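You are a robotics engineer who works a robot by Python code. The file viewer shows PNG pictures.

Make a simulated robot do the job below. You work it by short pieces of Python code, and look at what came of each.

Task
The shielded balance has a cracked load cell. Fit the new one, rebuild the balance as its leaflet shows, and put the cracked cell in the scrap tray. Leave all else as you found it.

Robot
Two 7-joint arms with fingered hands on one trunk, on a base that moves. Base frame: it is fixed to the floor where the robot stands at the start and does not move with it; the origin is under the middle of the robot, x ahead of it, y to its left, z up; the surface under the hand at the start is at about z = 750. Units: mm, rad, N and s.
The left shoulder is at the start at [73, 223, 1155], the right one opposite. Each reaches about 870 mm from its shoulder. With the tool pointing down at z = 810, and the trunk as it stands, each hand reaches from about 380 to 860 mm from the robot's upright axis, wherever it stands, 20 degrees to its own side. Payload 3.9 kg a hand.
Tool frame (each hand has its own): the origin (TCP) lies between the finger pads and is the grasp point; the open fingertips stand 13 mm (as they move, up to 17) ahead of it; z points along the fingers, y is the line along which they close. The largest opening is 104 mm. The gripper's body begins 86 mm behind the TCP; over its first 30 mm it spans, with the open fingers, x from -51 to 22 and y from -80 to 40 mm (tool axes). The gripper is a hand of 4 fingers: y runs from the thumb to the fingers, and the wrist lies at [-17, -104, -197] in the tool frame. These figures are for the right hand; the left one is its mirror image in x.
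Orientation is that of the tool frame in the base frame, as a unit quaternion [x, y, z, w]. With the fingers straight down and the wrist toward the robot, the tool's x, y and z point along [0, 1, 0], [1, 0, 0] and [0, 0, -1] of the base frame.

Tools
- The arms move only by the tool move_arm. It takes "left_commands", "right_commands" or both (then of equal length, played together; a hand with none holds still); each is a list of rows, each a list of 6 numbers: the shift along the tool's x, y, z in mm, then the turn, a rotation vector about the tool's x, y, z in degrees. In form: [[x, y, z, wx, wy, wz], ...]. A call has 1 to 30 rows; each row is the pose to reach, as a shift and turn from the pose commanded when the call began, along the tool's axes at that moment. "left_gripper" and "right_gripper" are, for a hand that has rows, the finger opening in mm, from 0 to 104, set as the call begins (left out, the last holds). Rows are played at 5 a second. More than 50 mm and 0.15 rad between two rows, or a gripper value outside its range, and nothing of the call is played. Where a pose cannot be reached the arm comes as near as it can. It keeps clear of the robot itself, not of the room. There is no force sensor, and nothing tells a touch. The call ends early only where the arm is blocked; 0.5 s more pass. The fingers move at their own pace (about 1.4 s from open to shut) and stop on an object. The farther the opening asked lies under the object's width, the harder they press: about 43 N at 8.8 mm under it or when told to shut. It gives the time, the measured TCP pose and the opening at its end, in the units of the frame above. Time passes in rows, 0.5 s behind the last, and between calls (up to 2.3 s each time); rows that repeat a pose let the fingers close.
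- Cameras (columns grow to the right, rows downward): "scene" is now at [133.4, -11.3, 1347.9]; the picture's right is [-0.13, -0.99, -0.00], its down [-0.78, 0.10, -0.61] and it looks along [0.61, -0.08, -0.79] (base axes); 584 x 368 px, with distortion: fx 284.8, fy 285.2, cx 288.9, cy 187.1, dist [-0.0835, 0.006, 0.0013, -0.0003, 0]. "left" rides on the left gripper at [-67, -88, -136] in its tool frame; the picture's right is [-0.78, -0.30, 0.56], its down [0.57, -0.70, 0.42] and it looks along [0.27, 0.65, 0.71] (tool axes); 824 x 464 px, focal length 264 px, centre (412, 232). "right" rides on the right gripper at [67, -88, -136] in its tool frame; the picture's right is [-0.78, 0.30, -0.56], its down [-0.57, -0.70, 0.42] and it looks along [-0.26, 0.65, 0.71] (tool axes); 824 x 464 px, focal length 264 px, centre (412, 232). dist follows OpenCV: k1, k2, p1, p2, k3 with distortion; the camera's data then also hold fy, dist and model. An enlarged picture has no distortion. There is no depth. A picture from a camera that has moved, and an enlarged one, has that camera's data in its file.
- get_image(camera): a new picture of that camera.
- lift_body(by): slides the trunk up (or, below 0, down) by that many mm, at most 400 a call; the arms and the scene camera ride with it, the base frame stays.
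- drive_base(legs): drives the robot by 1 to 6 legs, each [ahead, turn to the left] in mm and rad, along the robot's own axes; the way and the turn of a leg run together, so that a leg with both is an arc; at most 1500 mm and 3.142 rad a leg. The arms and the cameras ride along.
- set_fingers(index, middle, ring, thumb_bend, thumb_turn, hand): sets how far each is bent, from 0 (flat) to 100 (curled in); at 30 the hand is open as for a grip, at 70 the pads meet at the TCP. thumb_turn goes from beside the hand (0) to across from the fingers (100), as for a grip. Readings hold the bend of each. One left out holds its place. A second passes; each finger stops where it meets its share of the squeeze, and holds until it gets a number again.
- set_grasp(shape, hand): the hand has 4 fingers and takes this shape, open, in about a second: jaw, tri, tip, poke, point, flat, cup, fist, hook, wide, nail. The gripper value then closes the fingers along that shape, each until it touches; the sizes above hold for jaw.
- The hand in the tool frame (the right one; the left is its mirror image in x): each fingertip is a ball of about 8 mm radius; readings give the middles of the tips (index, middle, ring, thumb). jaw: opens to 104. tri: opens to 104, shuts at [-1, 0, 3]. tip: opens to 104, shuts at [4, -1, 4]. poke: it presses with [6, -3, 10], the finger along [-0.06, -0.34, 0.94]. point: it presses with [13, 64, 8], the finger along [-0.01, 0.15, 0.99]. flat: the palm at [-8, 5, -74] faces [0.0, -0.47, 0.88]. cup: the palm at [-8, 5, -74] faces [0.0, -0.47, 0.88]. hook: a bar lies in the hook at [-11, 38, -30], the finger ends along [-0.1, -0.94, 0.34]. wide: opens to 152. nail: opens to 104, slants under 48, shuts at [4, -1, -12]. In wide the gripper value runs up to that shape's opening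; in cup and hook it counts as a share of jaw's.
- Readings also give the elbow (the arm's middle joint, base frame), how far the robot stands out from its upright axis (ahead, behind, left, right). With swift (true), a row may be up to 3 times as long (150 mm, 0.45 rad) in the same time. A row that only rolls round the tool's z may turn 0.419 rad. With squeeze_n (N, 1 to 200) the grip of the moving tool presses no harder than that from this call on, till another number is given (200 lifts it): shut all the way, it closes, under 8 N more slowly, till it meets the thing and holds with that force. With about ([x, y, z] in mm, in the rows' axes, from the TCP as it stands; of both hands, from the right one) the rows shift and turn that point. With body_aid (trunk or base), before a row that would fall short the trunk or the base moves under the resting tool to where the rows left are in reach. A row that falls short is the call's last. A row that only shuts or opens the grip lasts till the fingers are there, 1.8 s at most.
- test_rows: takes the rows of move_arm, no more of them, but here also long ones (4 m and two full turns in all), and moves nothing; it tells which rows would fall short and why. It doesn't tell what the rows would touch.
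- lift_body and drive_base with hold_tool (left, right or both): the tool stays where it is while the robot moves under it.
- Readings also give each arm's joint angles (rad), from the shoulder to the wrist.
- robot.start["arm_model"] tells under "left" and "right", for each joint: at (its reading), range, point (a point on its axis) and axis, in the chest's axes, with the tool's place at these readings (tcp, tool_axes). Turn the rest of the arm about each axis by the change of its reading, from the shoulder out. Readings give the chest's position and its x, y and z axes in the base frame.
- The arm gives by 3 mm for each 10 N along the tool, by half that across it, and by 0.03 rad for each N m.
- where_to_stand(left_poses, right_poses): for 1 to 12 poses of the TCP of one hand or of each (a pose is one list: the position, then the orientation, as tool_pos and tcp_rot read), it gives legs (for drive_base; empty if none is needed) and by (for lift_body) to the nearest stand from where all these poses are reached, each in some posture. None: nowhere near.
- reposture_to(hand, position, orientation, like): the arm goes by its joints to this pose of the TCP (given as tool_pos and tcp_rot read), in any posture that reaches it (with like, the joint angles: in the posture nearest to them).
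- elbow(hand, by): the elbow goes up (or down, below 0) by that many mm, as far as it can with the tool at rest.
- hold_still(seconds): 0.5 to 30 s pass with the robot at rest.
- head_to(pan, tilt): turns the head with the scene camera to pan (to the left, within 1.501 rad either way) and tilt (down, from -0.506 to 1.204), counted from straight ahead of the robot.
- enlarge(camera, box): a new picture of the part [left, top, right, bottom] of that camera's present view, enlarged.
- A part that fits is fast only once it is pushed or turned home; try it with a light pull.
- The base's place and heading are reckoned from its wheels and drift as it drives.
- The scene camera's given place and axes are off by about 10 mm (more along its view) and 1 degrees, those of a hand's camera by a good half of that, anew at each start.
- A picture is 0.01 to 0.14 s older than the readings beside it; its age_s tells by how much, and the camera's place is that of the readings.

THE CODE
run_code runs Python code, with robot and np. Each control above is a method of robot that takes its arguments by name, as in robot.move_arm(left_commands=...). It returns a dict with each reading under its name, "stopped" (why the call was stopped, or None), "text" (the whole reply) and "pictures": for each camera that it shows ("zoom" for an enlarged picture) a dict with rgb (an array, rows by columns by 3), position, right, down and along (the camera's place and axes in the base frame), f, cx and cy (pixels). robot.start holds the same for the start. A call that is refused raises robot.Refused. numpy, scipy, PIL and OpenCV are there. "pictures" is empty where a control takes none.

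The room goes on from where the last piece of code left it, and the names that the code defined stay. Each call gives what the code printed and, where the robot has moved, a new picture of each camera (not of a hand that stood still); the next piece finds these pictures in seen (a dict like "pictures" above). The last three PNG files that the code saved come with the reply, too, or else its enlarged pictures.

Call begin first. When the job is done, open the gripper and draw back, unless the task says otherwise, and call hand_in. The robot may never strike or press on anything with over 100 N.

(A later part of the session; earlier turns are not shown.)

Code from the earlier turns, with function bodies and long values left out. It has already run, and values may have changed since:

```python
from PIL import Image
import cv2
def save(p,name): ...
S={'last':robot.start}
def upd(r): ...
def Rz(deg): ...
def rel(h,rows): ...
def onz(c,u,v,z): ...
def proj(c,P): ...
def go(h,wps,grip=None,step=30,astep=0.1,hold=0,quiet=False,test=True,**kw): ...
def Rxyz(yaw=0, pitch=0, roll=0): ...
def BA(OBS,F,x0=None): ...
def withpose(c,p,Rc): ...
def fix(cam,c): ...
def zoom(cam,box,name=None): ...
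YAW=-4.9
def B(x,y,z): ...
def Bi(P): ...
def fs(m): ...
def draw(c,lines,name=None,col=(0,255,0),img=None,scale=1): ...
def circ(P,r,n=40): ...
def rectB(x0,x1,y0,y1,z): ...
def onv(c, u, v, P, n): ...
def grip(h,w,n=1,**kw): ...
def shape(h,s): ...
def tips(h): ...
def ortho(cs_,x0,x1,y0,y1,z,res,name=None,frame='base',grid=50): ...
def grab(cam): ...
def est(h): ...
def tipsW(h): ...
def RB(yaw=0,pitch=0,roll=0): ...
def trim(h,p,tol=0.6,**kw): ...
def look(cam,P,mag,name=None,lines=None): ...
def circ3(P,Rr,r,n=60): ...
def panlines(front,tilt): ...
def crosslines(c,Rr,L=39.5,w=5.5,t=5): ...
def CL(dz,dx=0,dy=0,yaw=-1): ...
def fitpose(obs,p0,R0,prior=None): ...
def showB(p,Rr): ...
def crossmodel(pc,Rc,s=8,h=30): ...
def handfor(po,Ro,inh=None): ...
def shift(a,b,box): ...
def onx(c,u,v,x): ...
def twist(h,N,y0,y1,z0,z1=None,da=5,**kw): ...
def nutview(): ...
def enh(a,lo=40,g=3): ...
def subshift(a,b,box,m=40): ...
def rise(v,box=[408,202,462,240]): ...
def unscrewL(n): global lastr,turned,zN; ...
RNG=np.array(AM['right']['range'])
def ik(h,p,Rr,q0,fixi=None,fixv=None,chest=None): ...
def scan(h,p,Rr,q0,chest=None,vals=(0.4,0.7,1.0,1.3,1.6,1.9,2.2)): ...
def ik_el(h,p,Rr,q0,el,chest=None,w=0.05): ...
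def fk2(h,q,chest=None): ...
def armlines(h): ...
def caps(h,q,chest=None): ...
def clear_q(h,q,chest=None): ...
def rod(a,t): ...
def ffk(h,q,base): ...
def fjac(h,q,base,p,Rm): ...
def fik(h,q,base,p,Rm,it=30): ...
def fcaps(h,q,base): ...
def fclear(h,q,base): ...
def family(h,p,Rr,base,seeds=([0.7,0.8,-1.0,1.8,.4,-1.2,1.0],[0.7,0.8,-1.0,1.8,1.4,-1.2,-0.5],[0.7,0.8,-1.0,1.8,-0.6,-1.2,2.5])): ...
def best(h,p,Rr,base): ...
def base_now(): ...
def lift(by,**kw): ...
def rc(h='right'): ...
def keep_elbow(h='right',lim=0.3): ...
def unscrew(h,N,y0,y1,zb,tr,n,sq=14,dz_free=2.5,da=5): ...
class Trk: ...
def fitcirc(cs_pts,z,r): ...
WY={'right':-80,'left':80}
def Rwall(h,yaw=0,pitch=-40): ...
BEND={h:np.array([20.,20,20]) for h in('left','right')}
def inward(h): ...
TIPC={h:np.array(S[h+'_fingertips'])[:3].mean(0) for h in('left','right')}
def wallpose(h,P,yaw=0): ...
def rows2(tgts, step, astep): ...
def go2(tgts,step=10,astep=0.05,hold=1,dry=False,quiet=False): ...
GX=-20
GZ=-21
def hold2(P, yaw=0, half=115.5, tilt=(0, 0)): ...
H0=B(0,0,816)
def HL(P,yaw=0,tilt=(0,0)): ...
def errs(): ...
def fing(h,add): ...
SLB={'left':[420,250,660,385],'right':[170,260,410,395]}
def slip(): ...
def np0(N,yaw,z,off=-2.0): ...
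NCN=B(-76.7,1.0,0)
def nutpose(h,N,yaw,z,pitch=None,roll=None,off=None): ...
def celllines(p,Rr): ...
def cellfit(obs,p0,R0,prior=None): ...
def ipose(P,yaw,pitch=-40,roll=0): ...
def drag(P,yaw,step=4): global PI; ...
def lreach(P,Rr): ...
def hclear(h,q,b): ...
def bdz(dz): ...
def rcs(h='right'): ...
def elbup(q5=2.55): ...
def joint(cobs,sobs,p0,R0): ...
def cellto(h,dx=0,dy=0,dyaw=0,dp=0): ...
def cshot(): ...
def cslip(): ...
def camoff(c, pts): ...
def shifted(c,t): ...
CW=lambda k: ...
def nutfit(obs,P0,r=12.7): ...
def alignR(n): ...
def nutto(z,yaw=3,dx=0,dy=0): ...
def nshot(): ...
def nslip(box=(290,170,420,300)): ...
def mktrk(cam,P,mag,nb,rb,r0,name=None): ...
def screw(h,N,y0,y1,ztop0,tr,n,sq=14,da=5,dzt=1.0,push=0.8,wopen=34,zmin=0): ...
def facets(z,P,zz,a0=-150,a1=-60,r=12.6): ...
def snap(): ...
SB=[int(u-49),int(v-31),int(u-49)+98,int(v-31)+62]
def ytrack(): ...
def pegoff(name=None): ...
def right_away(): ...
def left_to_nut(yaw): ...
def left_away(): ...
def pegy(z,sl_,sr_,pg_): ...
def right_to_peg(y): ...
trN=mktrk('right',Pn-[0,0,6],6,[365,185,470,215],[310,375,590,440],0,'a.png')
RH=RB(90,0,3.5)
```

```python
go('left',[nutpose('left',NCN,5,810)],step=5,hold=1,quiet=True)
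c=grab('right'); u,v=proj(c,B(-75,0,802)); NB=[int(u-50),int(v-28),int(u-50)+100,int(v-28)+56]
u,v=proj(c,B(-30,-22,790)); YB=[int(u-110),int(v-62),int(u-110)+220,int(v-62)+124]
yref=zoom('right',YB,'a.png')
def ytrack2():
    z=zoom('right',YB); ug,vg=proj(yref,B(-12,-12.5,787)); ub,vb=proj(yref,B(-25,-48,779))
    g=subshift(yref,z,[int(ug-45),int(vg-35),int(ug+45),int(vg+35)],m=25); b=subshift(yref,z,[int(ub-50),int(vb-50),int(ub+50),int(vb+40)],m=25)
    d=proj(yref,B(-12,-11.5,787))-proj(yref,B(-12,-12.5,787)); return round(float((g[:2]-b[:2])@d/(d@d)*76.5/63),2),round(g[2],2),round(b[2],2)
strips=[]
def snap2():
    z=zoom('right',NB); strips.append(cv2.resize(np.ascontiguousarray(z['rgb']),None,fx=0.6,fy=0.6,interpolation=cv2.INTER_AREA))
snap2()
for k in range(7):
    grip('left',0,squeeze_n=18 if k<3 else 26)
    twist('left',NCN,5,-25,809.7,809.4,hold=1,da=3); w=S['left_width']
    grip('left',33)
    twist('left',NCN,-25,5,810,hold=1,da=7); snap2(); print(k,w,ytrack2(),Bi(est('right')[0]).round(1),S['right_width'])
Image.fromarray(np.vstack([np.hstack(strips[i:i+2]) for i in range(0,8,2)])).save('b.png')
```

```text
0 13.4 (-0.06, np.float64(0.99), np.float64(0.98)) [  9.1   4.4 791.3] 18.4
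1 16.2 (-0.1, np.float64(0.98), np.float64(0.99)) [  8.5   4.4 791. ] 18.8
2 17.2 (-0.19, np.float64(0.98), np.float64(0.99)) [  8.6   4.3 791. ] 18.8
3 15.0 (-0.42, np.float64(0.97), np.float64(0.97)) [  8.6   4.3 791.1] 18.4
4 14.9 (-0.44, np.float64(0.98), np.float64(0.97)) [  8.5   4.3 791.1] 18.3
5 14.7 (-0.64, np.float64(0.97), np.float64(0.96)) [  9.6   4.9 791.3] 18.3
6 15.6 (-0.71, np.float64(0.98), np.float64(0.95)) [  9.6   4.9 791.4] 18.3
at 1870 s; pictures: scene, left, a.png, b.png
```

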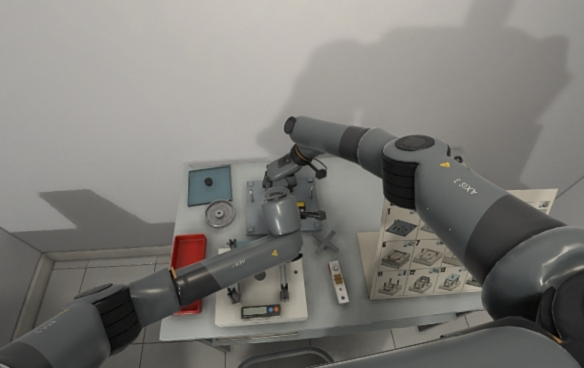

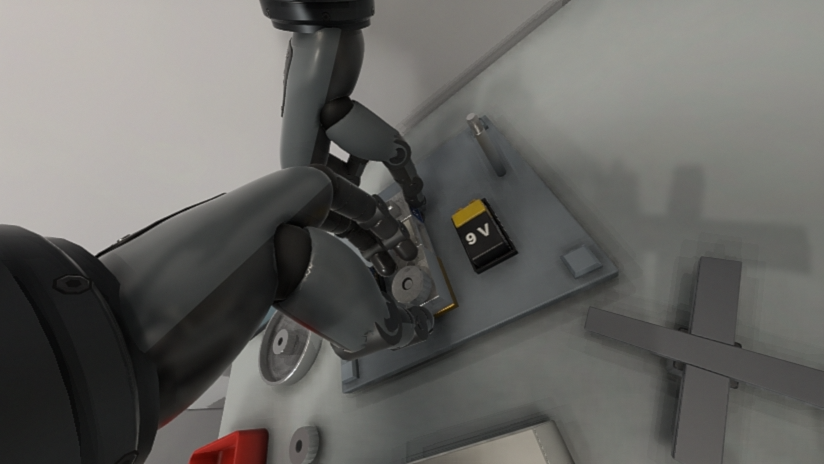

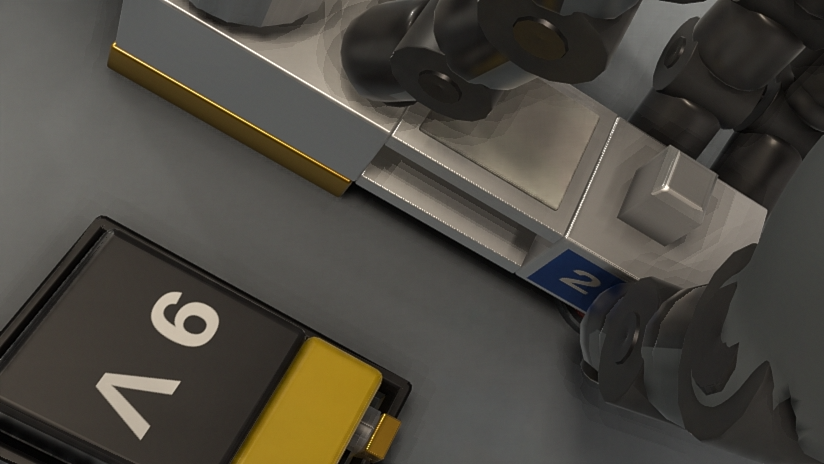

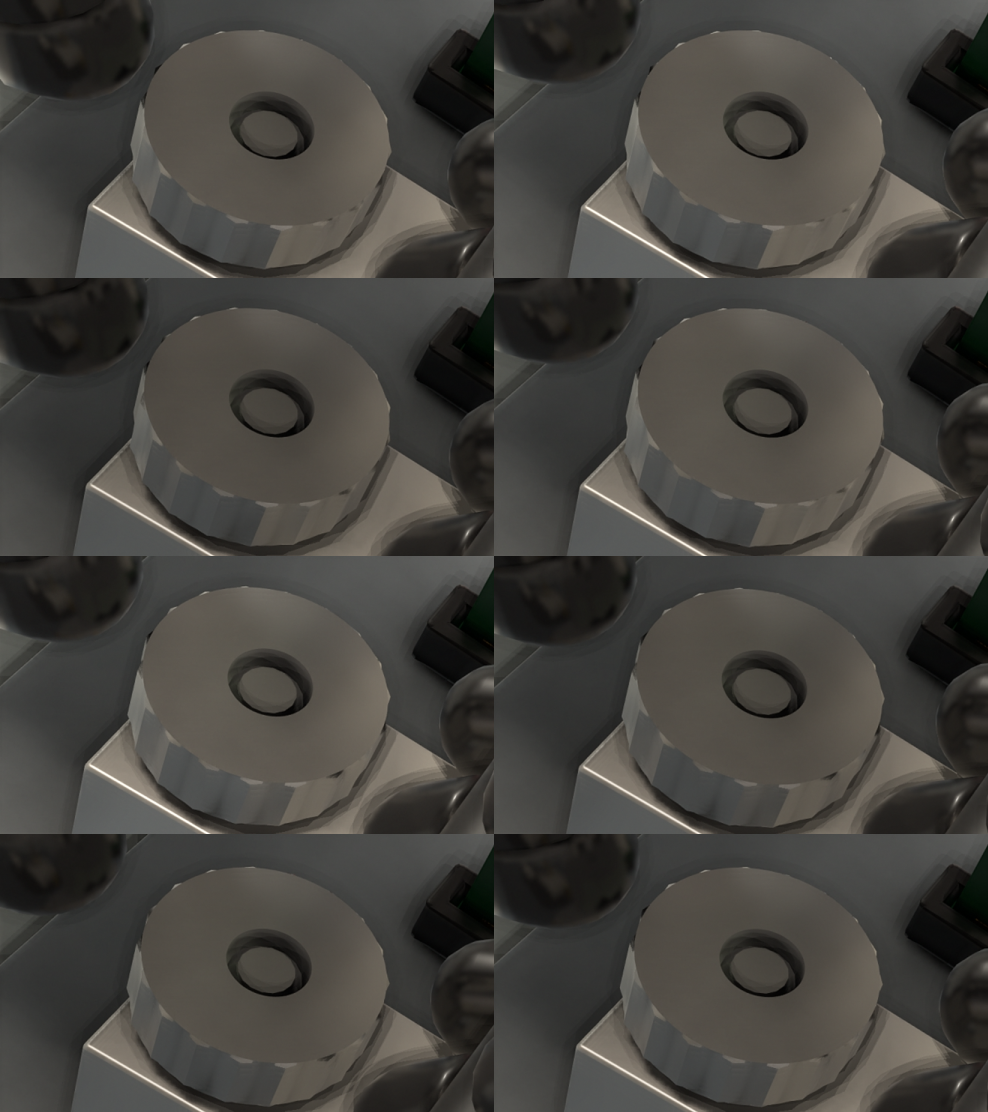

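```python
def strip3():
    z=zoom('right',NB); im=np.ascontiguousarray(z['rgb']); return cv2.convertScaleAbs(im[250:450,130:560],alpha=1.7,beta=-40)
rows_=[]
for k in range(2):
    col=[strip3()]
    grip('left',0,squeeze_n=28); y=5
    for j in range(6):
        twist('left',NCN,y,y-5,809.6,809.6,hold=1,da=2.5); y-=5; col.append(strip3())
    grip('left',33); twist('left',NCN,-25,5,810,hold=1,da=7); col.append(strip3()); print(ytrack2())
    rows_.append(np.vstack(col))
Image.fromarray(np.hstack(rows_)).save('b.png')
```

```text
(-0.38, np.float64(0.97), np.float64(0.98))
(-0.51, np.float64(0.99), np.float64(0.95))
at 1889 s; pictures: scene, b.png
```

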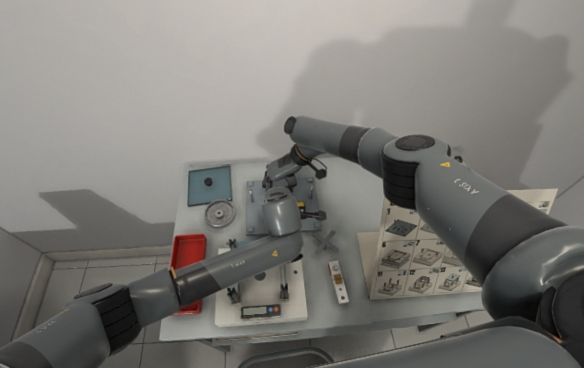

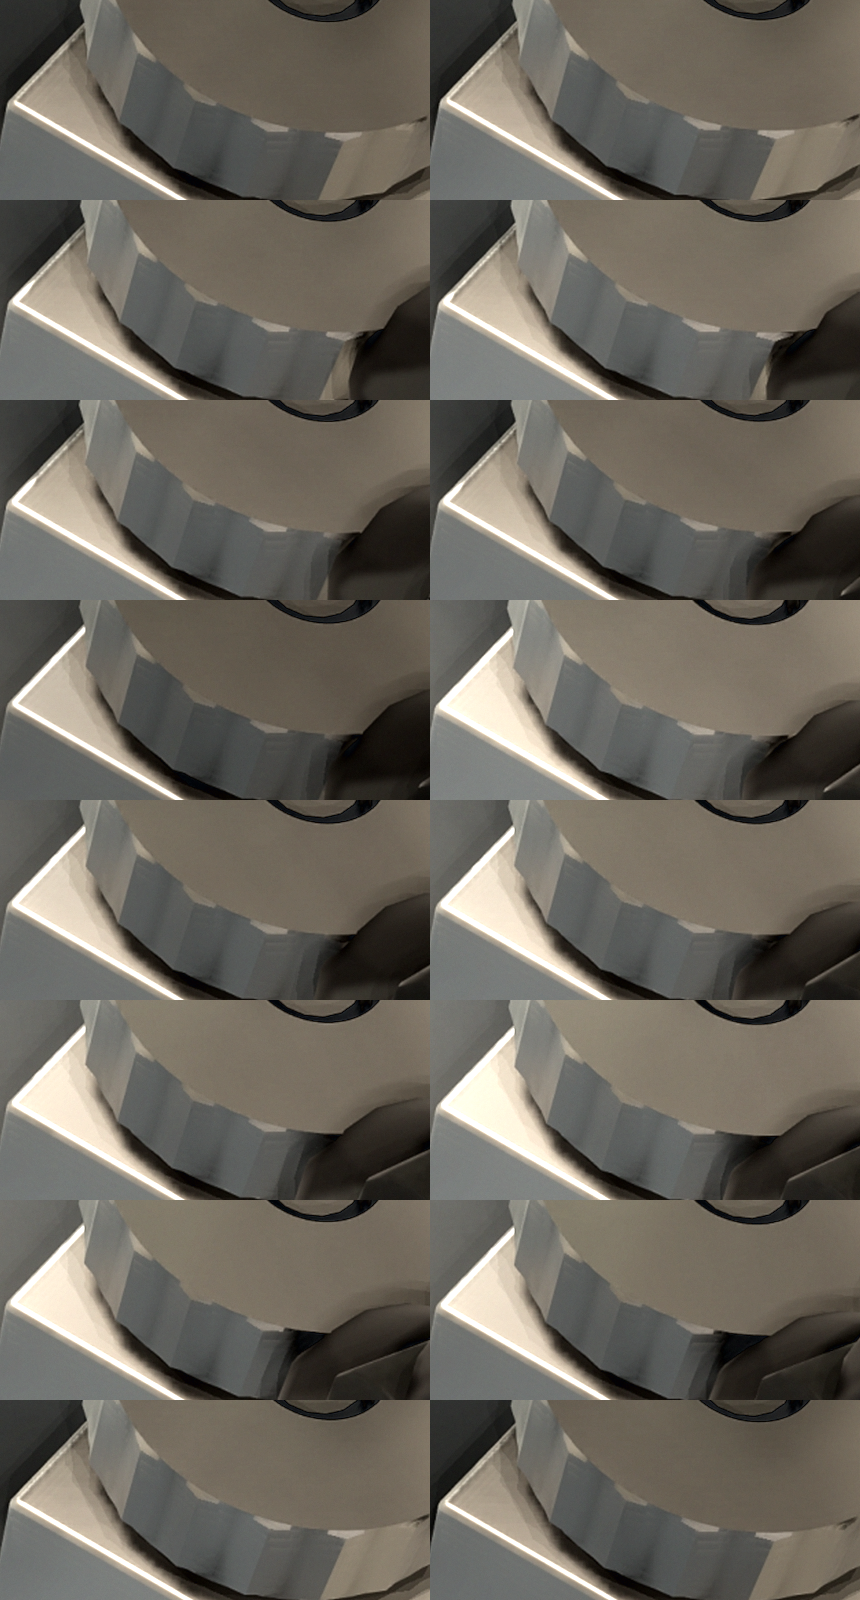

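```python
go('left',[nutpose('left',NCN,3,826),(np.array([508,-62,842.]),RB(3,1)),(np.array([495,-58,905.]),RB(3,1)),(np.array([510,60,930.]),RB(-5,1))],step=15,quiet=True)
print('held',ytrack())
grip('right',36,squeeze_n=5); print('free',ytrack())
go('right',[(B(8,2,830),RB(90,0,2))],step=10,quiet=True); right_away()
go('left',[(np.array([600,100,930.]),Rxyz(-40,10))],step=25,hold=1,quiet=True)
print(ytrack()); z=zoom('scene',SB,'a.png'); zl=look('left',B(-40,0,790),4.5,'b.png'); zr=look('right',B(-30,0,790),3.5,'c.png')
```

```text
held (4.58, array([-6.22,  3.05,  0.92]), array([-0.19,  2.43,  0.98]))
free (4.41, array([-5.92,  2.84,  0.92]), array([-0.11,  2.24,  0.99]))
rc 100
(4.65, array([-6.45,  3.56,  0.88]), array([-0.32,  2.92,  0.98]))
at 1901 s; pictures: scene, right, left, a.png, b.png, c.png
```

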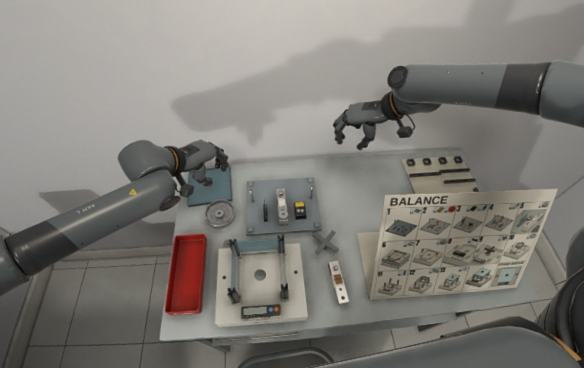

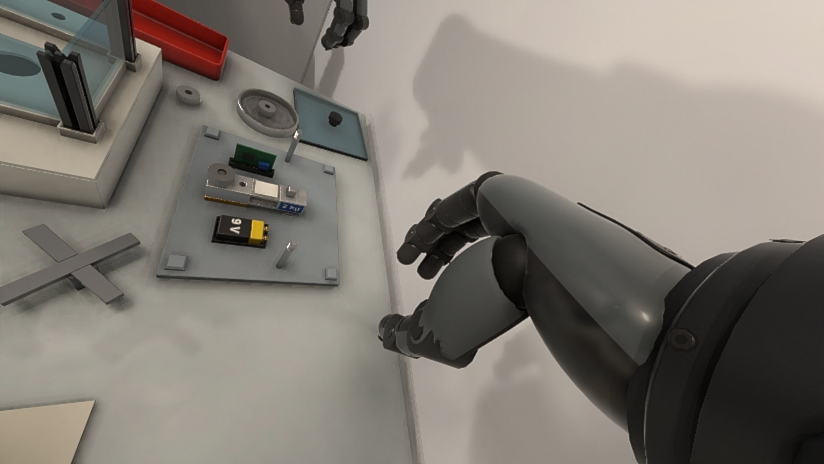

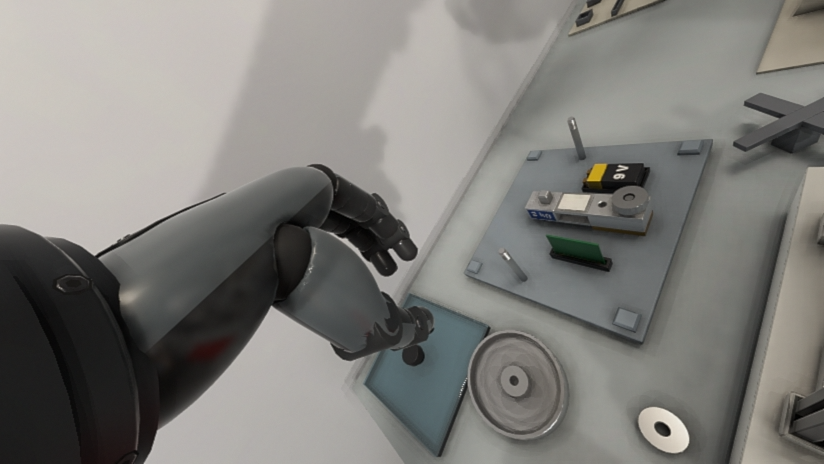

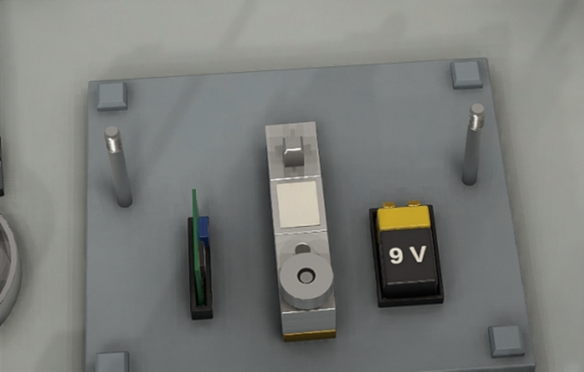

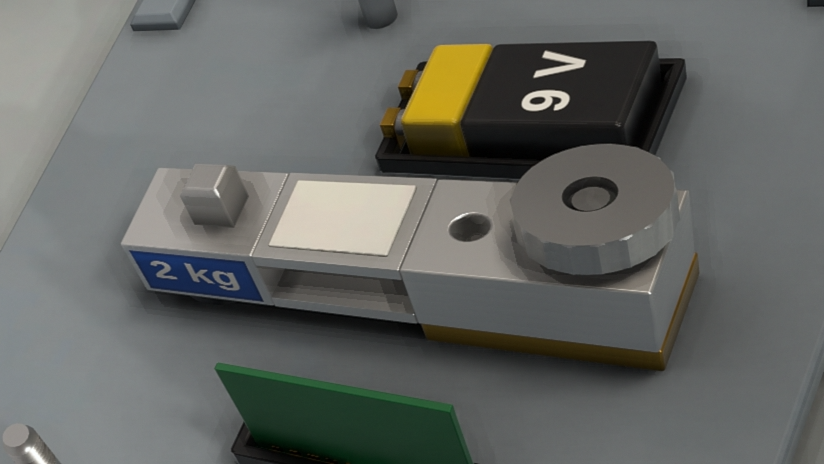

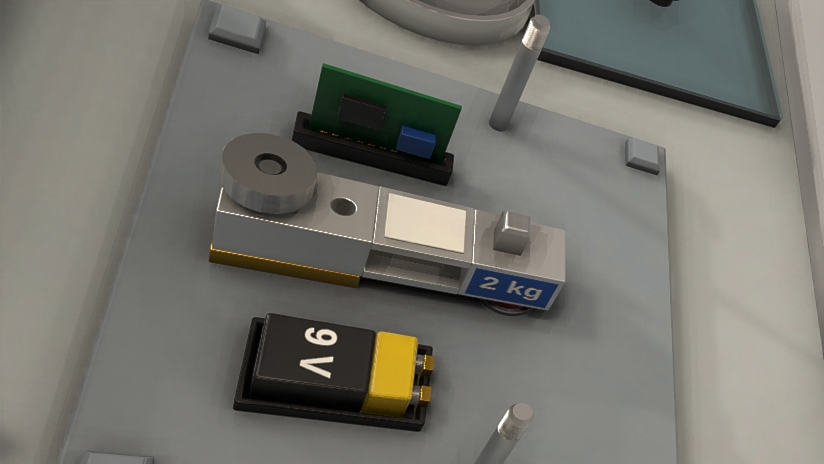

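```python
print('scene',pegy(z,(112.5,134),(477,109),(293,143)))
p,Rr,st=joint([(zr,'HR',217,210),(zr,'HRb',212,249),(zr,'PR',565,281),(zr,'PRb',549,310),(zr,'PL',565,229),(zr,'small',343,206),
 (zl,'HL',649,292),(zl,'HR',688,192),(zl,'HLb',664,352),(zl,'PL',121,244),(zl,'PLb',149,290),(zl,'PR',159,168),(zl,'small',469,226),
 (z,'HL',281,313),(z,'HR',335,310),(z,'PL',265,125),(z,'PR',316,122)],
 [(zr,'nt',270,163),(zl,'nt',591,193),(z,'nt',307,275)],B(-76,0,795),Rz(YAW))
print('peg',Bi(p+Rr.apply([76.3,0,0])))
print('R cam: peg',Bi(onz(zr,515,219,808.5)).round(1),'studs',Bi(onz(zr,541,20,827.5)).round(1),Bi(onz(zr,520,411,827.5)).round(1))
zh=look('scene',np.array([369,20,804.]),6,'a.png',[circ(np.array([369,20,804.]),14)])
zc=look('left',np.array([430,-170,765.]),6,'b.png')
```

```text
scene [  0.5   1.7 -19.5]
res [-1, 0, 0, -2, 0, 0, -1, -1, 0, 1, 2, 1, 3, 1, 1, -1, -5, -1, 1, 0, -1, -1, 0, 1, -1, 2, 2, 0, 0, -1, 0, 1, -2, 0, 0, 0, 0, 0, 0, 0]
cell B [-74.5  -0.3 796. ] ypr [ 1.2 -0.3  0.4] stud B [-75.2  -0.6 777. ] syaw -0.0 T [ 0.9 -0.8  0.1  0.2  1.6  0.1 -1.1 -0.7 -0.1]
   big 0 [ 0.7  0.3 19.1]   big -21 [ 0.8  0.4 -1.9]   small 0 [ 0.7  0.7 19.2]   small -21 [ 0.8  0.9 -1.8]
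peg [  1.76   1.34 796.47]
R cam: peg [  0.7   2.8 808.5] studs [  1.5  92.8 827.5] [  0.9 -88.5 827.5]
at 1901 s; pictures: a.png, b.png
```

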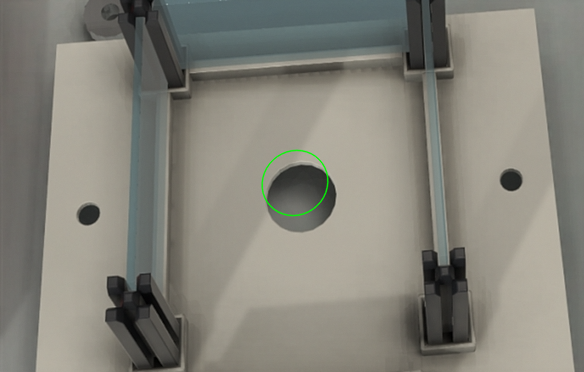

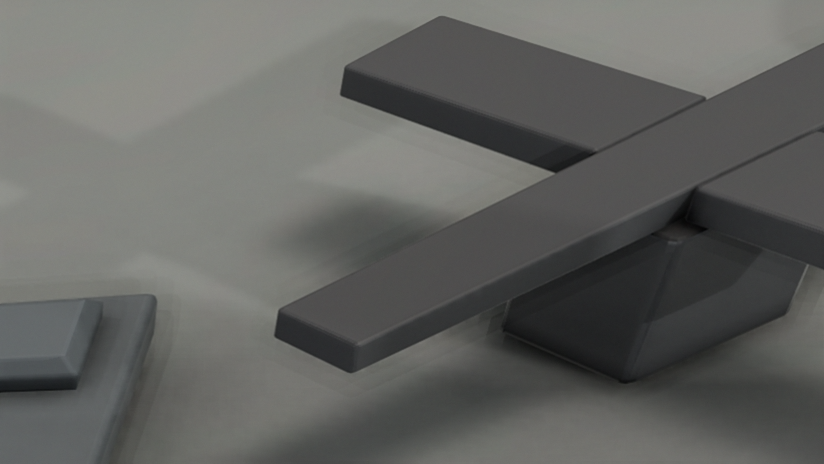

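```python
print(TIPC,WY,H0,S['chest position'])
zh2=look('scene',np.array([360,20,804.]),3,'a.png')
hl,hr,hc=onz(zh,88,212,804),onz(zh,511,179,804),onz(zh,301,196,804); print(hl,hr,hc,(hl+hr)/2,np.linalg.norm(hl-hr),np.degrees(np.arctan2(*(hl-hr)[[1,0]]))-90)
```

```text
{'left': array([11.07, 75.2 , -3.8 ]), 'right': array([-11.07,  74.6 ,  -2.97])} {'right': -80, 'left': 80} [597.27 -71.   816.  ] [-0.7, -1.1, 1313.3]
[370.95 107.59 804.  ] [355.34 -71.23 804.  ] [362.87  18.09 804.  ] [363.15  18.18 804.  ] 179.4995412511557 -4.987771287104707
at 1901 s; pictures: a.png
```

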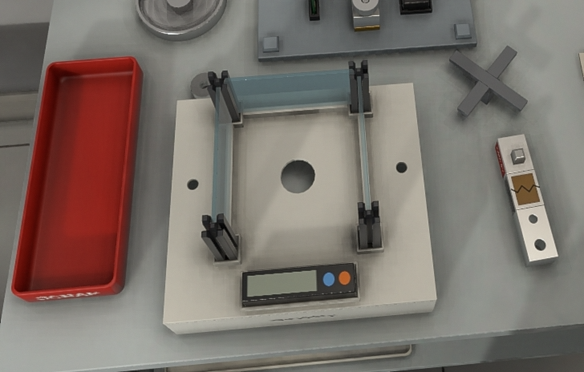

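```python
print(GX,GZ)
HPK=np.array([366.,19,804])
bb=base_now()
sdR=([0.7,0.8,-1.0,1.8,-0.6,-1.2,2.5],[1.0,0.8,-1.5,1.8,0.8,-1.2,2.5],[0.7,0.5,-1.0,1.8,.4,-1.2,1.0])
import itertools
def famall(h,p,Rr,bb,seeds):
    out=[]
    for s in seeds: out+=family(h,p,Rr,bb,(s,))
    return out
RNG0=RNG.copy(); RNG[6]=[-3.1,3.1]
for nm,P,half in (('park',HPK+[0,0,-18],115),('park+100',HPK+[0,0,100],130),('mid',np.array([480,-20,885.]),115),('bal+70',H0+[0,0,70],115),('bal',H0+[0,0,-16],115)):
    t=hold2(P,half=half)
    fr=famall('right',*t['right'],bb,sdR[:2]); fr=sorted(fr,key=lambda q:q[2])
    print(nm,t['right'][0].round(0)); 
    for q in fr[::max(1,len(fr)//5)]: print('    ',q.round(2),int(fclear('right',q,bb)))
RNG[:]=RNG0
```

```text
-20 -21
park [342. -34. 811.]
     [ 0.61  0.82 -1.52  2.08  0.66 -1.24  3.01] 113
     [ 0.4   0.75 -1.31  2.06  0.58 -1.36  2.86] 120
     [ 0.2   0.64 -1.12  2.04  0.46 -1.47  2.69] 120
     [ 0.02  0.49 -0.96  2.01  0.32 -1.56  2.51] 120
     [-0.1   0.35 -0.85  1.98  0.2  -1.61  2.36] 120
     [-0.22  0.16 -0.73  1.93  0.02 -1.64  2.16] 120
park+100 [341. -49. 929.]
     [ 0.64  0.99 -1.3   2.42  0.84 -1.47  3.02] 121
     [ 0.5   0.92 -1.18  2.41  0.79 -1.56  2.94] 121
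     [ 0.38  0.85 -1.08  2.4   0.73 -1.64  2.87] 121
     [ 0.26  0.76 -0.98  2.38  0.65 -1.73  2.78] 121
     [ 0.16  0.66 -0.92  2.36  0.57 -1.81  2.69] 121
     [ 0.06  0.54 -0.85  2.34  0.46 -1.88  2.58] 121
mid [456. -73. 910.]
     [ 1.65  0.88 -2.17  2.09  1.36 -0.71  3.01] 97
     [ 1.3   1.   -1.79  2.09  1.24 -0.99  2.92] 97
     [ 0.87  0.97 -1.34  2.08  1.08 -1.29  2.79] 97
     [ 0.55  0.81 -1.    2.05  0.91 -1.54  2.65] 97
     [ 0.3   0.53 -0.73  2.    0.65 -1.77  2.43] 97
     [ 0.15  0.22 -0.54  1.94  0.33 -1.91  2.16] 97
bal+70 [ 573. -124.  911.]
     [ 1.87  0.54 -2.47  1.58  2.36 -0.51  2.2 ] 132
     [ 1.62  0.81 -2.11  1.65  1.8  -0.75  2.47] 132
     [ 1.23  0.92 -1.61  1.66  1.46 -1.06  2.49] 128
     [ 0.86  0.83 -1.12  1.64  1.19 -1.36  2.41] 96
     [ 0.55  0.52 -0.64  1.58  0.79 -1.67  2.21] 50
     [ 0.44  0.16 -0.3   1.5   0.35 -1.83  1.93] 55
bal [ 573. -124.  825.]
     [ 1.65  0.42 -2.48  1.36  2.34 -0.46  2.18] 123
     [ 1.47  0.63 -2.17  1.43  1.81 -0.63  2.43] 99
     [ 1.15  0.76 -1.71  1.44  1.43 -0.91  2.45] 70
     [ 0.86  0.72 -1.29  1.42  1.17 -1.16  2.37] 42
     [ 0.58  0.52 -0.83  1.37  0.82 -1.41  2.19] 16
     [ 0.44  0.22 -0.43  1.29  0.43 -1.57  1.95] 37
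at 1901 s; pictures: none, as the robot has not moved
```

```python
for h in ('left','right'):
    shape(h,'jaw'); grip(h,104,squeeze_n=200)
    for k in range(2):
        b_=BEND[h]; upd(robot.set_fingers(hand=h,index=float(b_[0]),middle=float(b_[1]),ring=float(b_[2]),thumb_bend=100,thumb_turn=0))
    print(S[h+'_bend'],S[h+'_fingertips'])
t=hold2(H0+[-30,20,150],half=135)
go('left',[(np.array([580,140,985.]),Rxyz(-10,-10))],step=30,quiet=True)
go('right',[(np.array([610,-220,1000.]),Rxyz(20,-20))],step=30,quiet=True); print(rc(),S['right_joint angles'])
go('right',[(np.array([580,-170,1000.]),Rxyz(-35,-35))],step=30,quiet=True); print(rc(),S['right_joint angles'])
go('right',[t['right']],step=30); print(rc())
go('left',[(np.array([565,90,995.]),Rxyz(35,-30)),t['left']],step=30)
```

```text
[16.0, 19.0, 22.0, 100.0, 2.0] [[-13.9, 76.7, -6.0], [11.3, 77.8, 0.2], [36.3, 71.3, -3.9], [-40.8, 42.6, -53.0]]
[17.0, 19.0, 23.0, 100.0, 4.0] [[14.5, 75.3, -5.8], [-11.0, 77.6, 0.5], [-36.2, 69.3, -3.2], [41.1, 42.4, -52.0]]
187 [1.941, 0.883, -2.395, 1.653, 1.993, -0.485, 0.452]
173 [1.831, 0.881, -2.175, 1.627, 1.974, -0.883, 1.443]
right pos [ 542.  -124.   990.7] err [ 0.42 -0.    0.02] aerr [-0.3  0.1  0.1] w 48.4 q [1.904, 0.937, -2.224, 1.913, 1.901, -0.759, 2.506] t 1917.5
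104
left pos [552.1  25.9 989.9] err [-2.03  1.57 -0.53] aerr [ 0.1  0.  -0.4] w 49.2 q [0.775, 0.518, -0.805, 1.707, 0.974, -1.766, 2.337] t 1921.5
at 1922 s; pictures: scene, right, left
```

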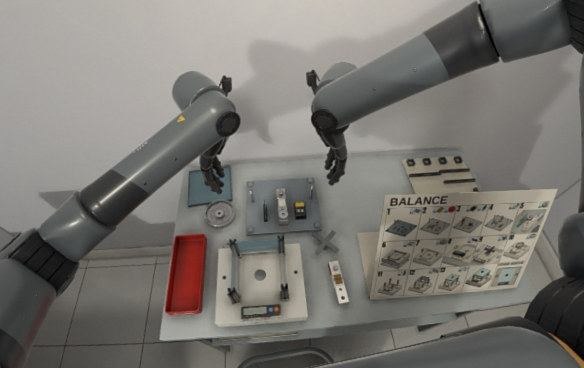

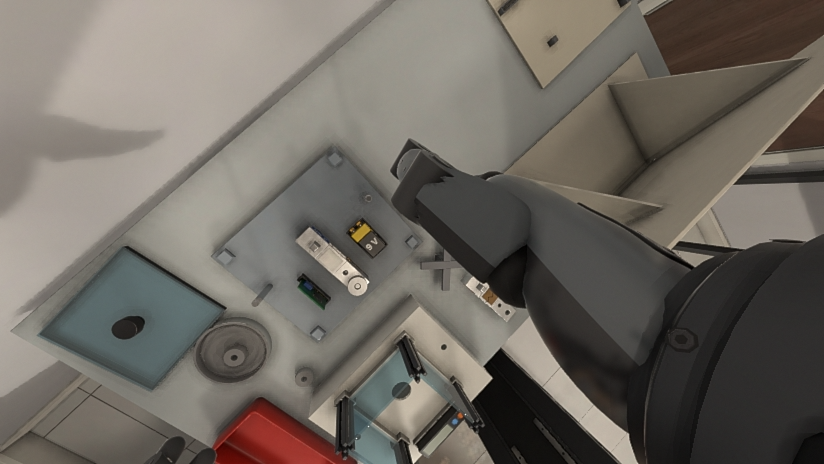

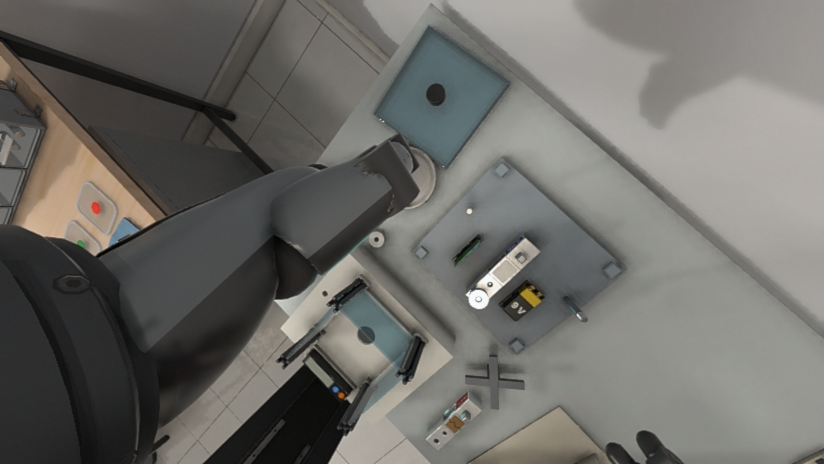

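```python
print(S['right_elbow'])
for k in range(5):
    if S['right_joint angles'][0]<0.75: break
    upd(robot.elbow(hand='right',by=-70)); print(S['right_elbow'],S['right_joint angles'],rc())
go2(hold2(np.array([480,-10,945.]),half=132),step=20)
upd(robot.elbow(hand='right',by=-40)); print(S['right_elbow'],S['right_joint angles'],rc())
go2(hold2(np.array([410,12,925.]),half=130),step=20)
go2(hold2(HPK+[0,0,95],half=128),step=15)
zl=look('left',HPK,1.6,'a.png',HL(HPK)); zr=look('right',HPK,1.6,'b.png',HL(HPK))
```

```text
[327.4, -342.3, 1443.7]
[313.5, -397.0, 1372.0] [1.538, 1.087, -1.799, 1.93, 1.623, -1.033, 2.574] 105
[296.1, -418.9, 1301.6] [1.161, 1.087, -1.361, 1.929, 1.436, -1.281, 2.562] 105
[279.8, -418.8, 1237.9] [0.88, 0.986, -1.03, 1.913, 1.276, -1.491, 2.519] 105
[259.9, -394.0, 1163.5] [0.648, 0.789, -0.728, 1.888, 1.068, -1.723, 2.426] 105
left pos [465.8  62.5 968.6] err [-0.8   0.15 -0.83] aerr [ 0.1 -0.1 -0.2] w 49.3 q [0.518, 0.686, -0.789, 2.073, 0.915, -1.777, 2.423] t 1927.6
right pos [454.6 -82.2 969.1] err [ 0.03 -2.19 -0.58] aerr [-0.3  0.1  0.3] w 48.7 q [0.494, 0.789, -0.801, 2.166, 0.951, -1.74, 2.627] t 1927.6
leaflet 85
[198.1, -369.0, 1090.3] [0.367, 0.607, -0.667, 2.14, 0.791, -1.89, 2.506] 85
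left pos [398.1  83.4 947.1] err [ 1.67  1.04 -2.33] aerr [ 0.  -0.2 -0.3] w 49.1 q [0.33, 0.81, -0.812, 2.295, 0.834, -1.737, 2.477] t 1930.0
right pos [386.7 -55.5 947.7] err [ 1.96  0.51 -1.98] aerr [-0.3  0.1  0.3] w 48.8 q [0.237, 0.606, -0.798, 2.29, 0.654, -1.878, 2.616] t 1930.0
leaflet 108
left pos [350.   89.3 921.5] err [-2.26  1.94 -1.93] aerr [ 0.  -0.2 -0.3] w 49.1 q [0.201, 0.864, -0.878, 2.375, 0.712, -1.669, 2.498] t 1931.4
right pos [342.4 -47.2 924.3] err [ 1.49 -0.18  0.62] aerr [-0.3  0.1  0.3] w 48.8 q [0.145, 0.637, -0.909, 2.346, 0.538, -1.817, 2.663] t 1931.4
leaflet 120
at 1931 s; pictures: scene, right, left, a.png, b.png
```

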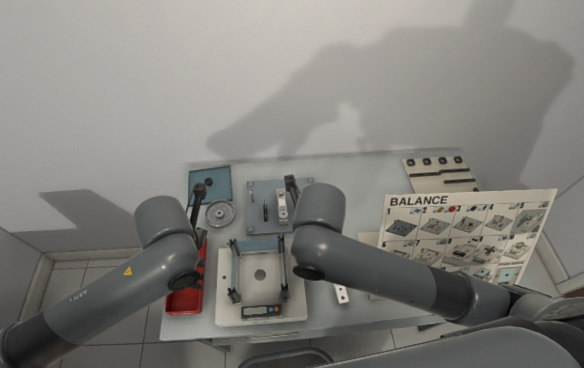

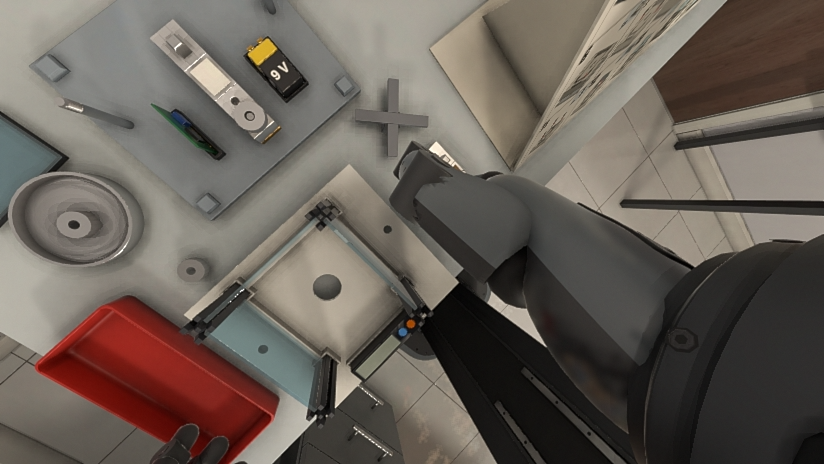

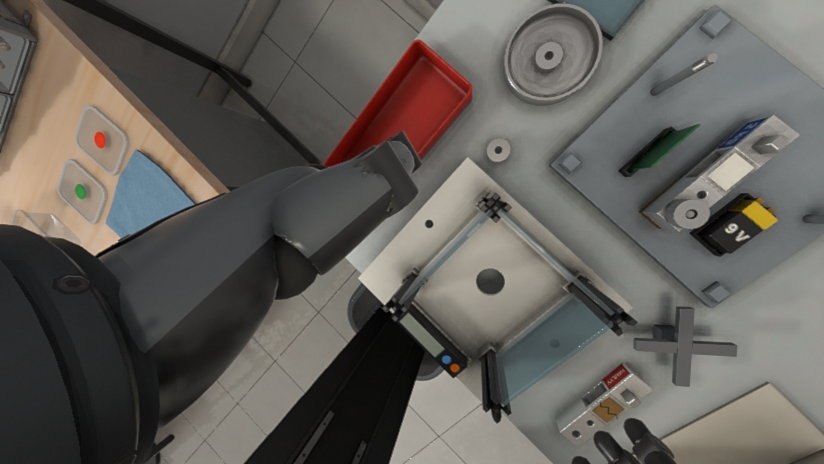

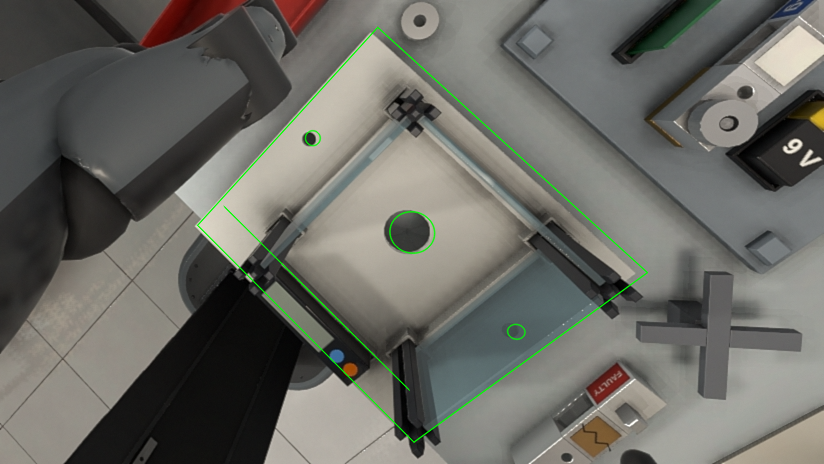

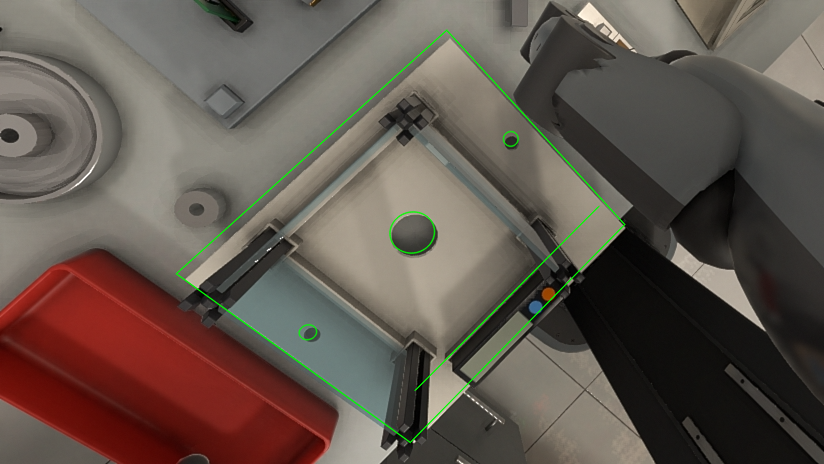

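```python
o=np.array([onz(zl,409,232,804),onz(zr,414,234,804),(onz(zl,310,138,804)+onz(zr,511,140,804))/2]); print(o)
HPK=o.mean(0); print(HPK)
go2(hold2(HPK+[0,0,40],half=124),step=12,quiet=True); print(errs().round(1))
go2(hold2(HPK+[0,0,-16],half=123),step=8); print(errs().round(1))
zl=look('left',HPK+[0,60,0],1.8,'a.png'); zr=look('right',HPK+[0,-60,0],1.8,'b.png'); zs=look('scene',HPK,2.5,'c.png')
```

```text
[[365.03  20.68 804.  ]
 [364.65  19.15 804.  ]
 [365.15  20.03 804.  ]]
[364.95  19.95 804.  ]
[[-3.4  1.2 -1.8  0.1 -0.1 -0.4 16.  19.  22. ]
 [ 0.7 -0.7 -2.4 -0.4  0.1  0.3 16.  19.  23. ]]
left pos [349.8  84.3 809.9] err [-0.98  0.97 -2.53] aerr [ 0.1 -0.2 -0.3] w 49.0 q [0.162, 0.773, -1.033, 2.077, 0.545, -1.421, 2.428] t 1935.1
right pos [339.2 -40.2 812.4] err [-1.09  0.89 -0.28] aerr [-0.3  0.1  0.3] w 48.9 q [0.11, 0.607, -1.044, 2.053, 0.412, -1.518, 2.615] t 1935.1
leaflet 113
[[-1.3  1.  -2.4  0.1 -0.2 -0.3 16.  19.  22. ]
 [-1.   0.4 -1.2 -0.3  0.   0.3 16.  19.  23. ]]
at 1935 s; pictures: scene, right, left, a.png, b.png, c.png
```

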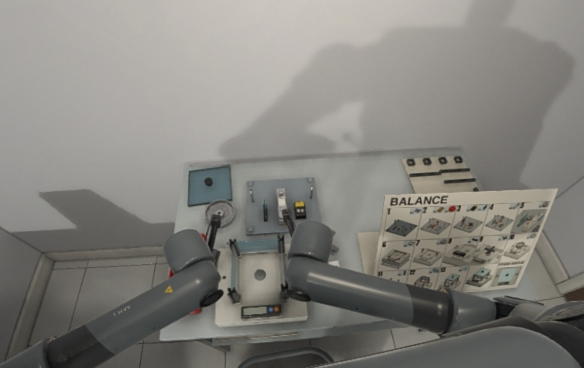

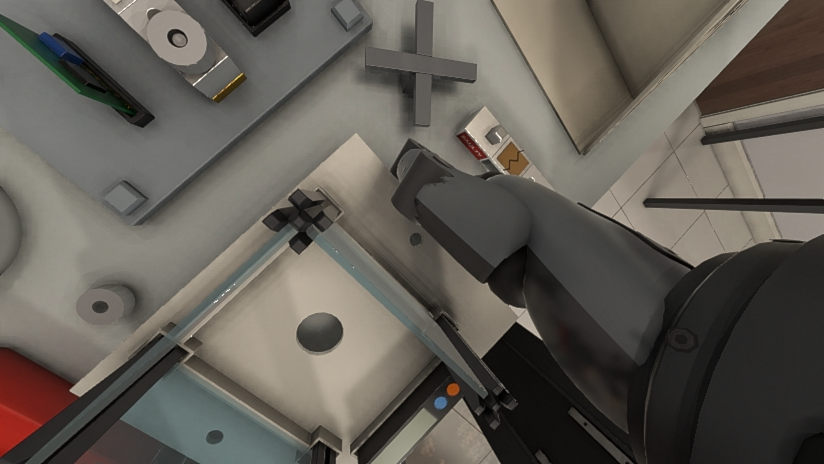

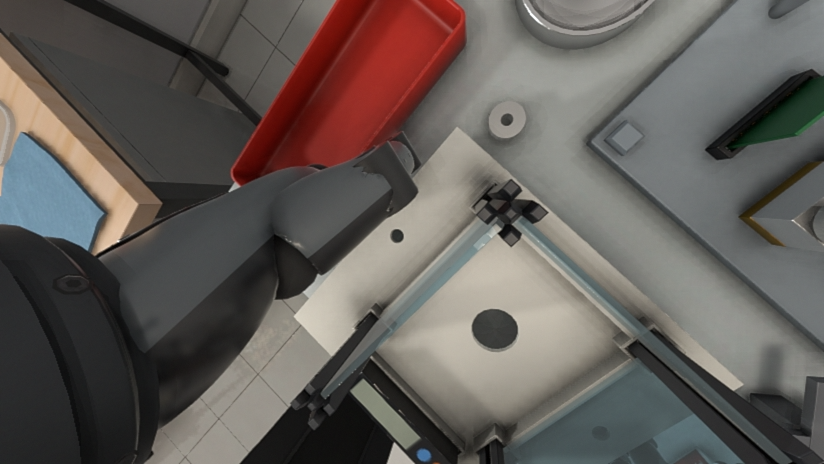

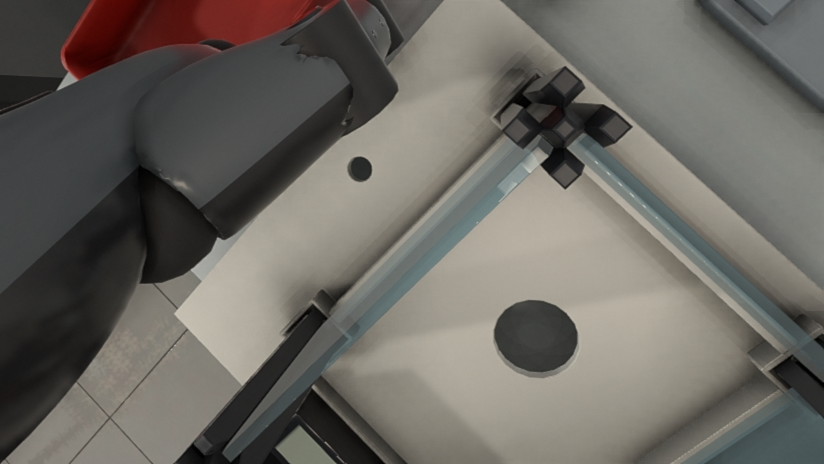

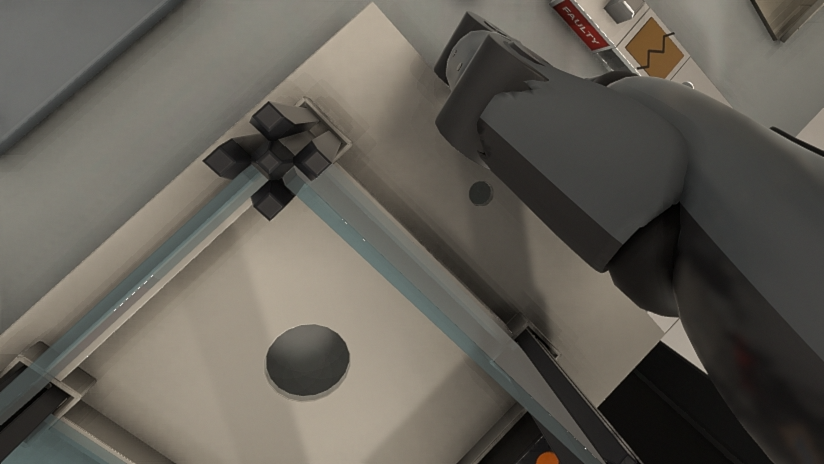

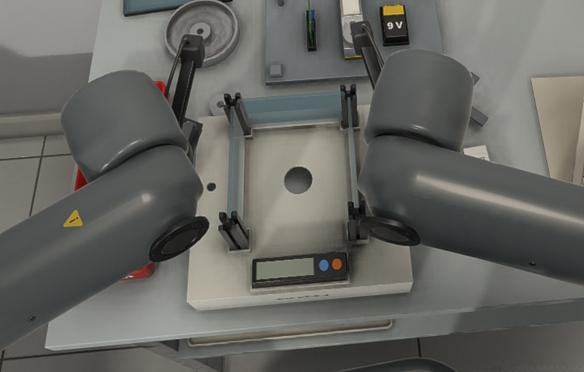

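```python
PH=HPK+[0,0,-15.5]
go2(hold2(PH,half=114),step=3,quiet=True); print(errs().round(1))
go2(hold2(PH,half=107),step=2,quiet=True); print(errs().round(1))
for a in (4,8):
    for h in ('left','right'): fing(h,a)
    print(a,errs().round(1))
ref={h:zoom(h,SLB[h]) for h in ('left','right')}; print(slip().round(1))
save(ref['left'],'a.png'); save(ref['right'],'b.png')
```

```text
[[-1.4  1.6 -2.2  0.2 -0.2 -0.2 15.  19.  22. ]
 [-0.  -0.5 -0.1 -0.4 -0.   0.2 17.  19.  23. ]]
[[-1.3  7.8 -1.6  1.1 -0.1  0.2 19.  22.  24. ]
 [ 0.8 -5.2 -0.5 -1.4  0.1  0.  10.  17.  20. ]]
4 [[-1.5  7.7 -3.1  1.4  0.  -0.3 20.  20.  24. ]
 [ 1.  -8.2 -2.1 -1.7  0.   0.4 16.  22.  27. ]]
8 [[ -1.7  13.8  -3.6   2.6  -0.   -0.   22.   23.   27. ]
 [  2.2 -13.6  -2.8  -2.7   0.1  -0.1  25.   29.   32. ]]
[ 0.  0.  1.  0. -0.  1.]
at 1944 s; pictures: scene, left, a.png, b.png
```

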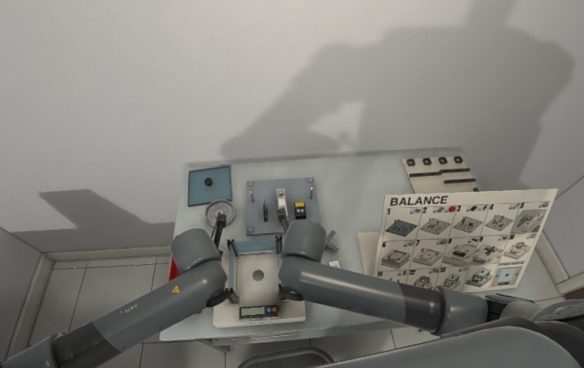

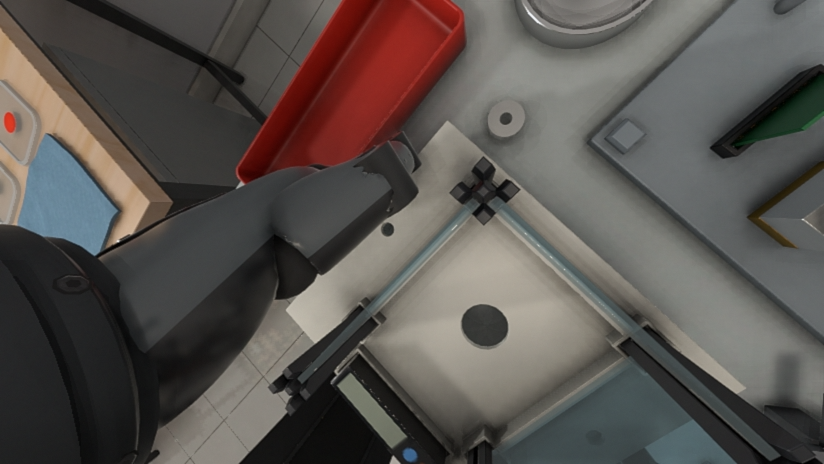

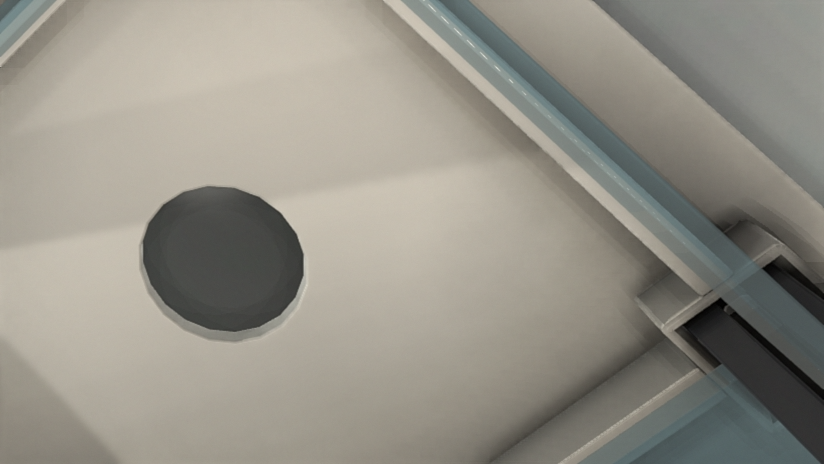

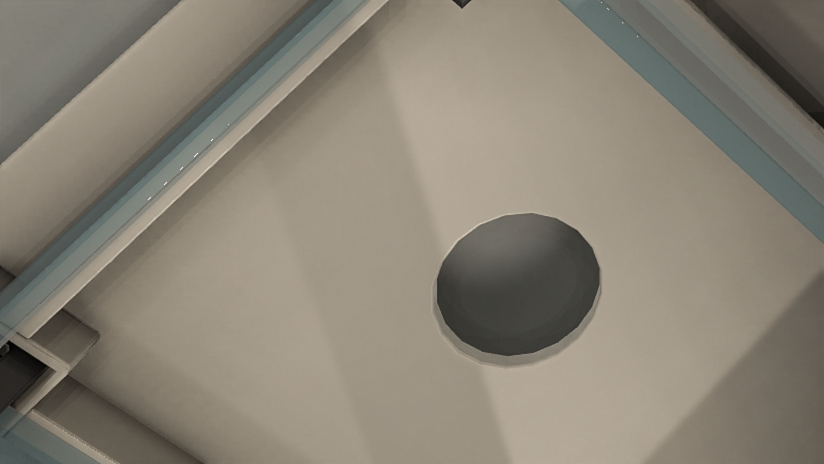

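```python
for dz in (6,12):
    go2(hold2(PH+[0,0,dz],half=107),step=2,quiet=True); print(dz,errs().round(1).tolist(),slip().round(1))
zs=look('scene',HPK,2.5,'c.png')
```

```text
6 [[-1.0, 14.8, -4.7, 2.5, 0.1, -0.1, 22.0, 23.0, 27.0], [0.9, -12.1, -2.4, -2.7, 0.2, -0.0, 25.0, 28.0, 32.0]] [-1.1  1.2  1.  -3.6 -6.5  1. ]
12 [[-0.5, 14.1, -6.2, 2.6, 0.0, -0.2, 22.0, 23.0, 26.0], [0.5, -12.3, -3.2, -2.9, 0.1, -0.0, 25.0, 28.0, 32.0]] [-3.   1.9  1.  -4.  -8.4  1. ]
at 1946 s; pictures: scene, right, left, c.png
```

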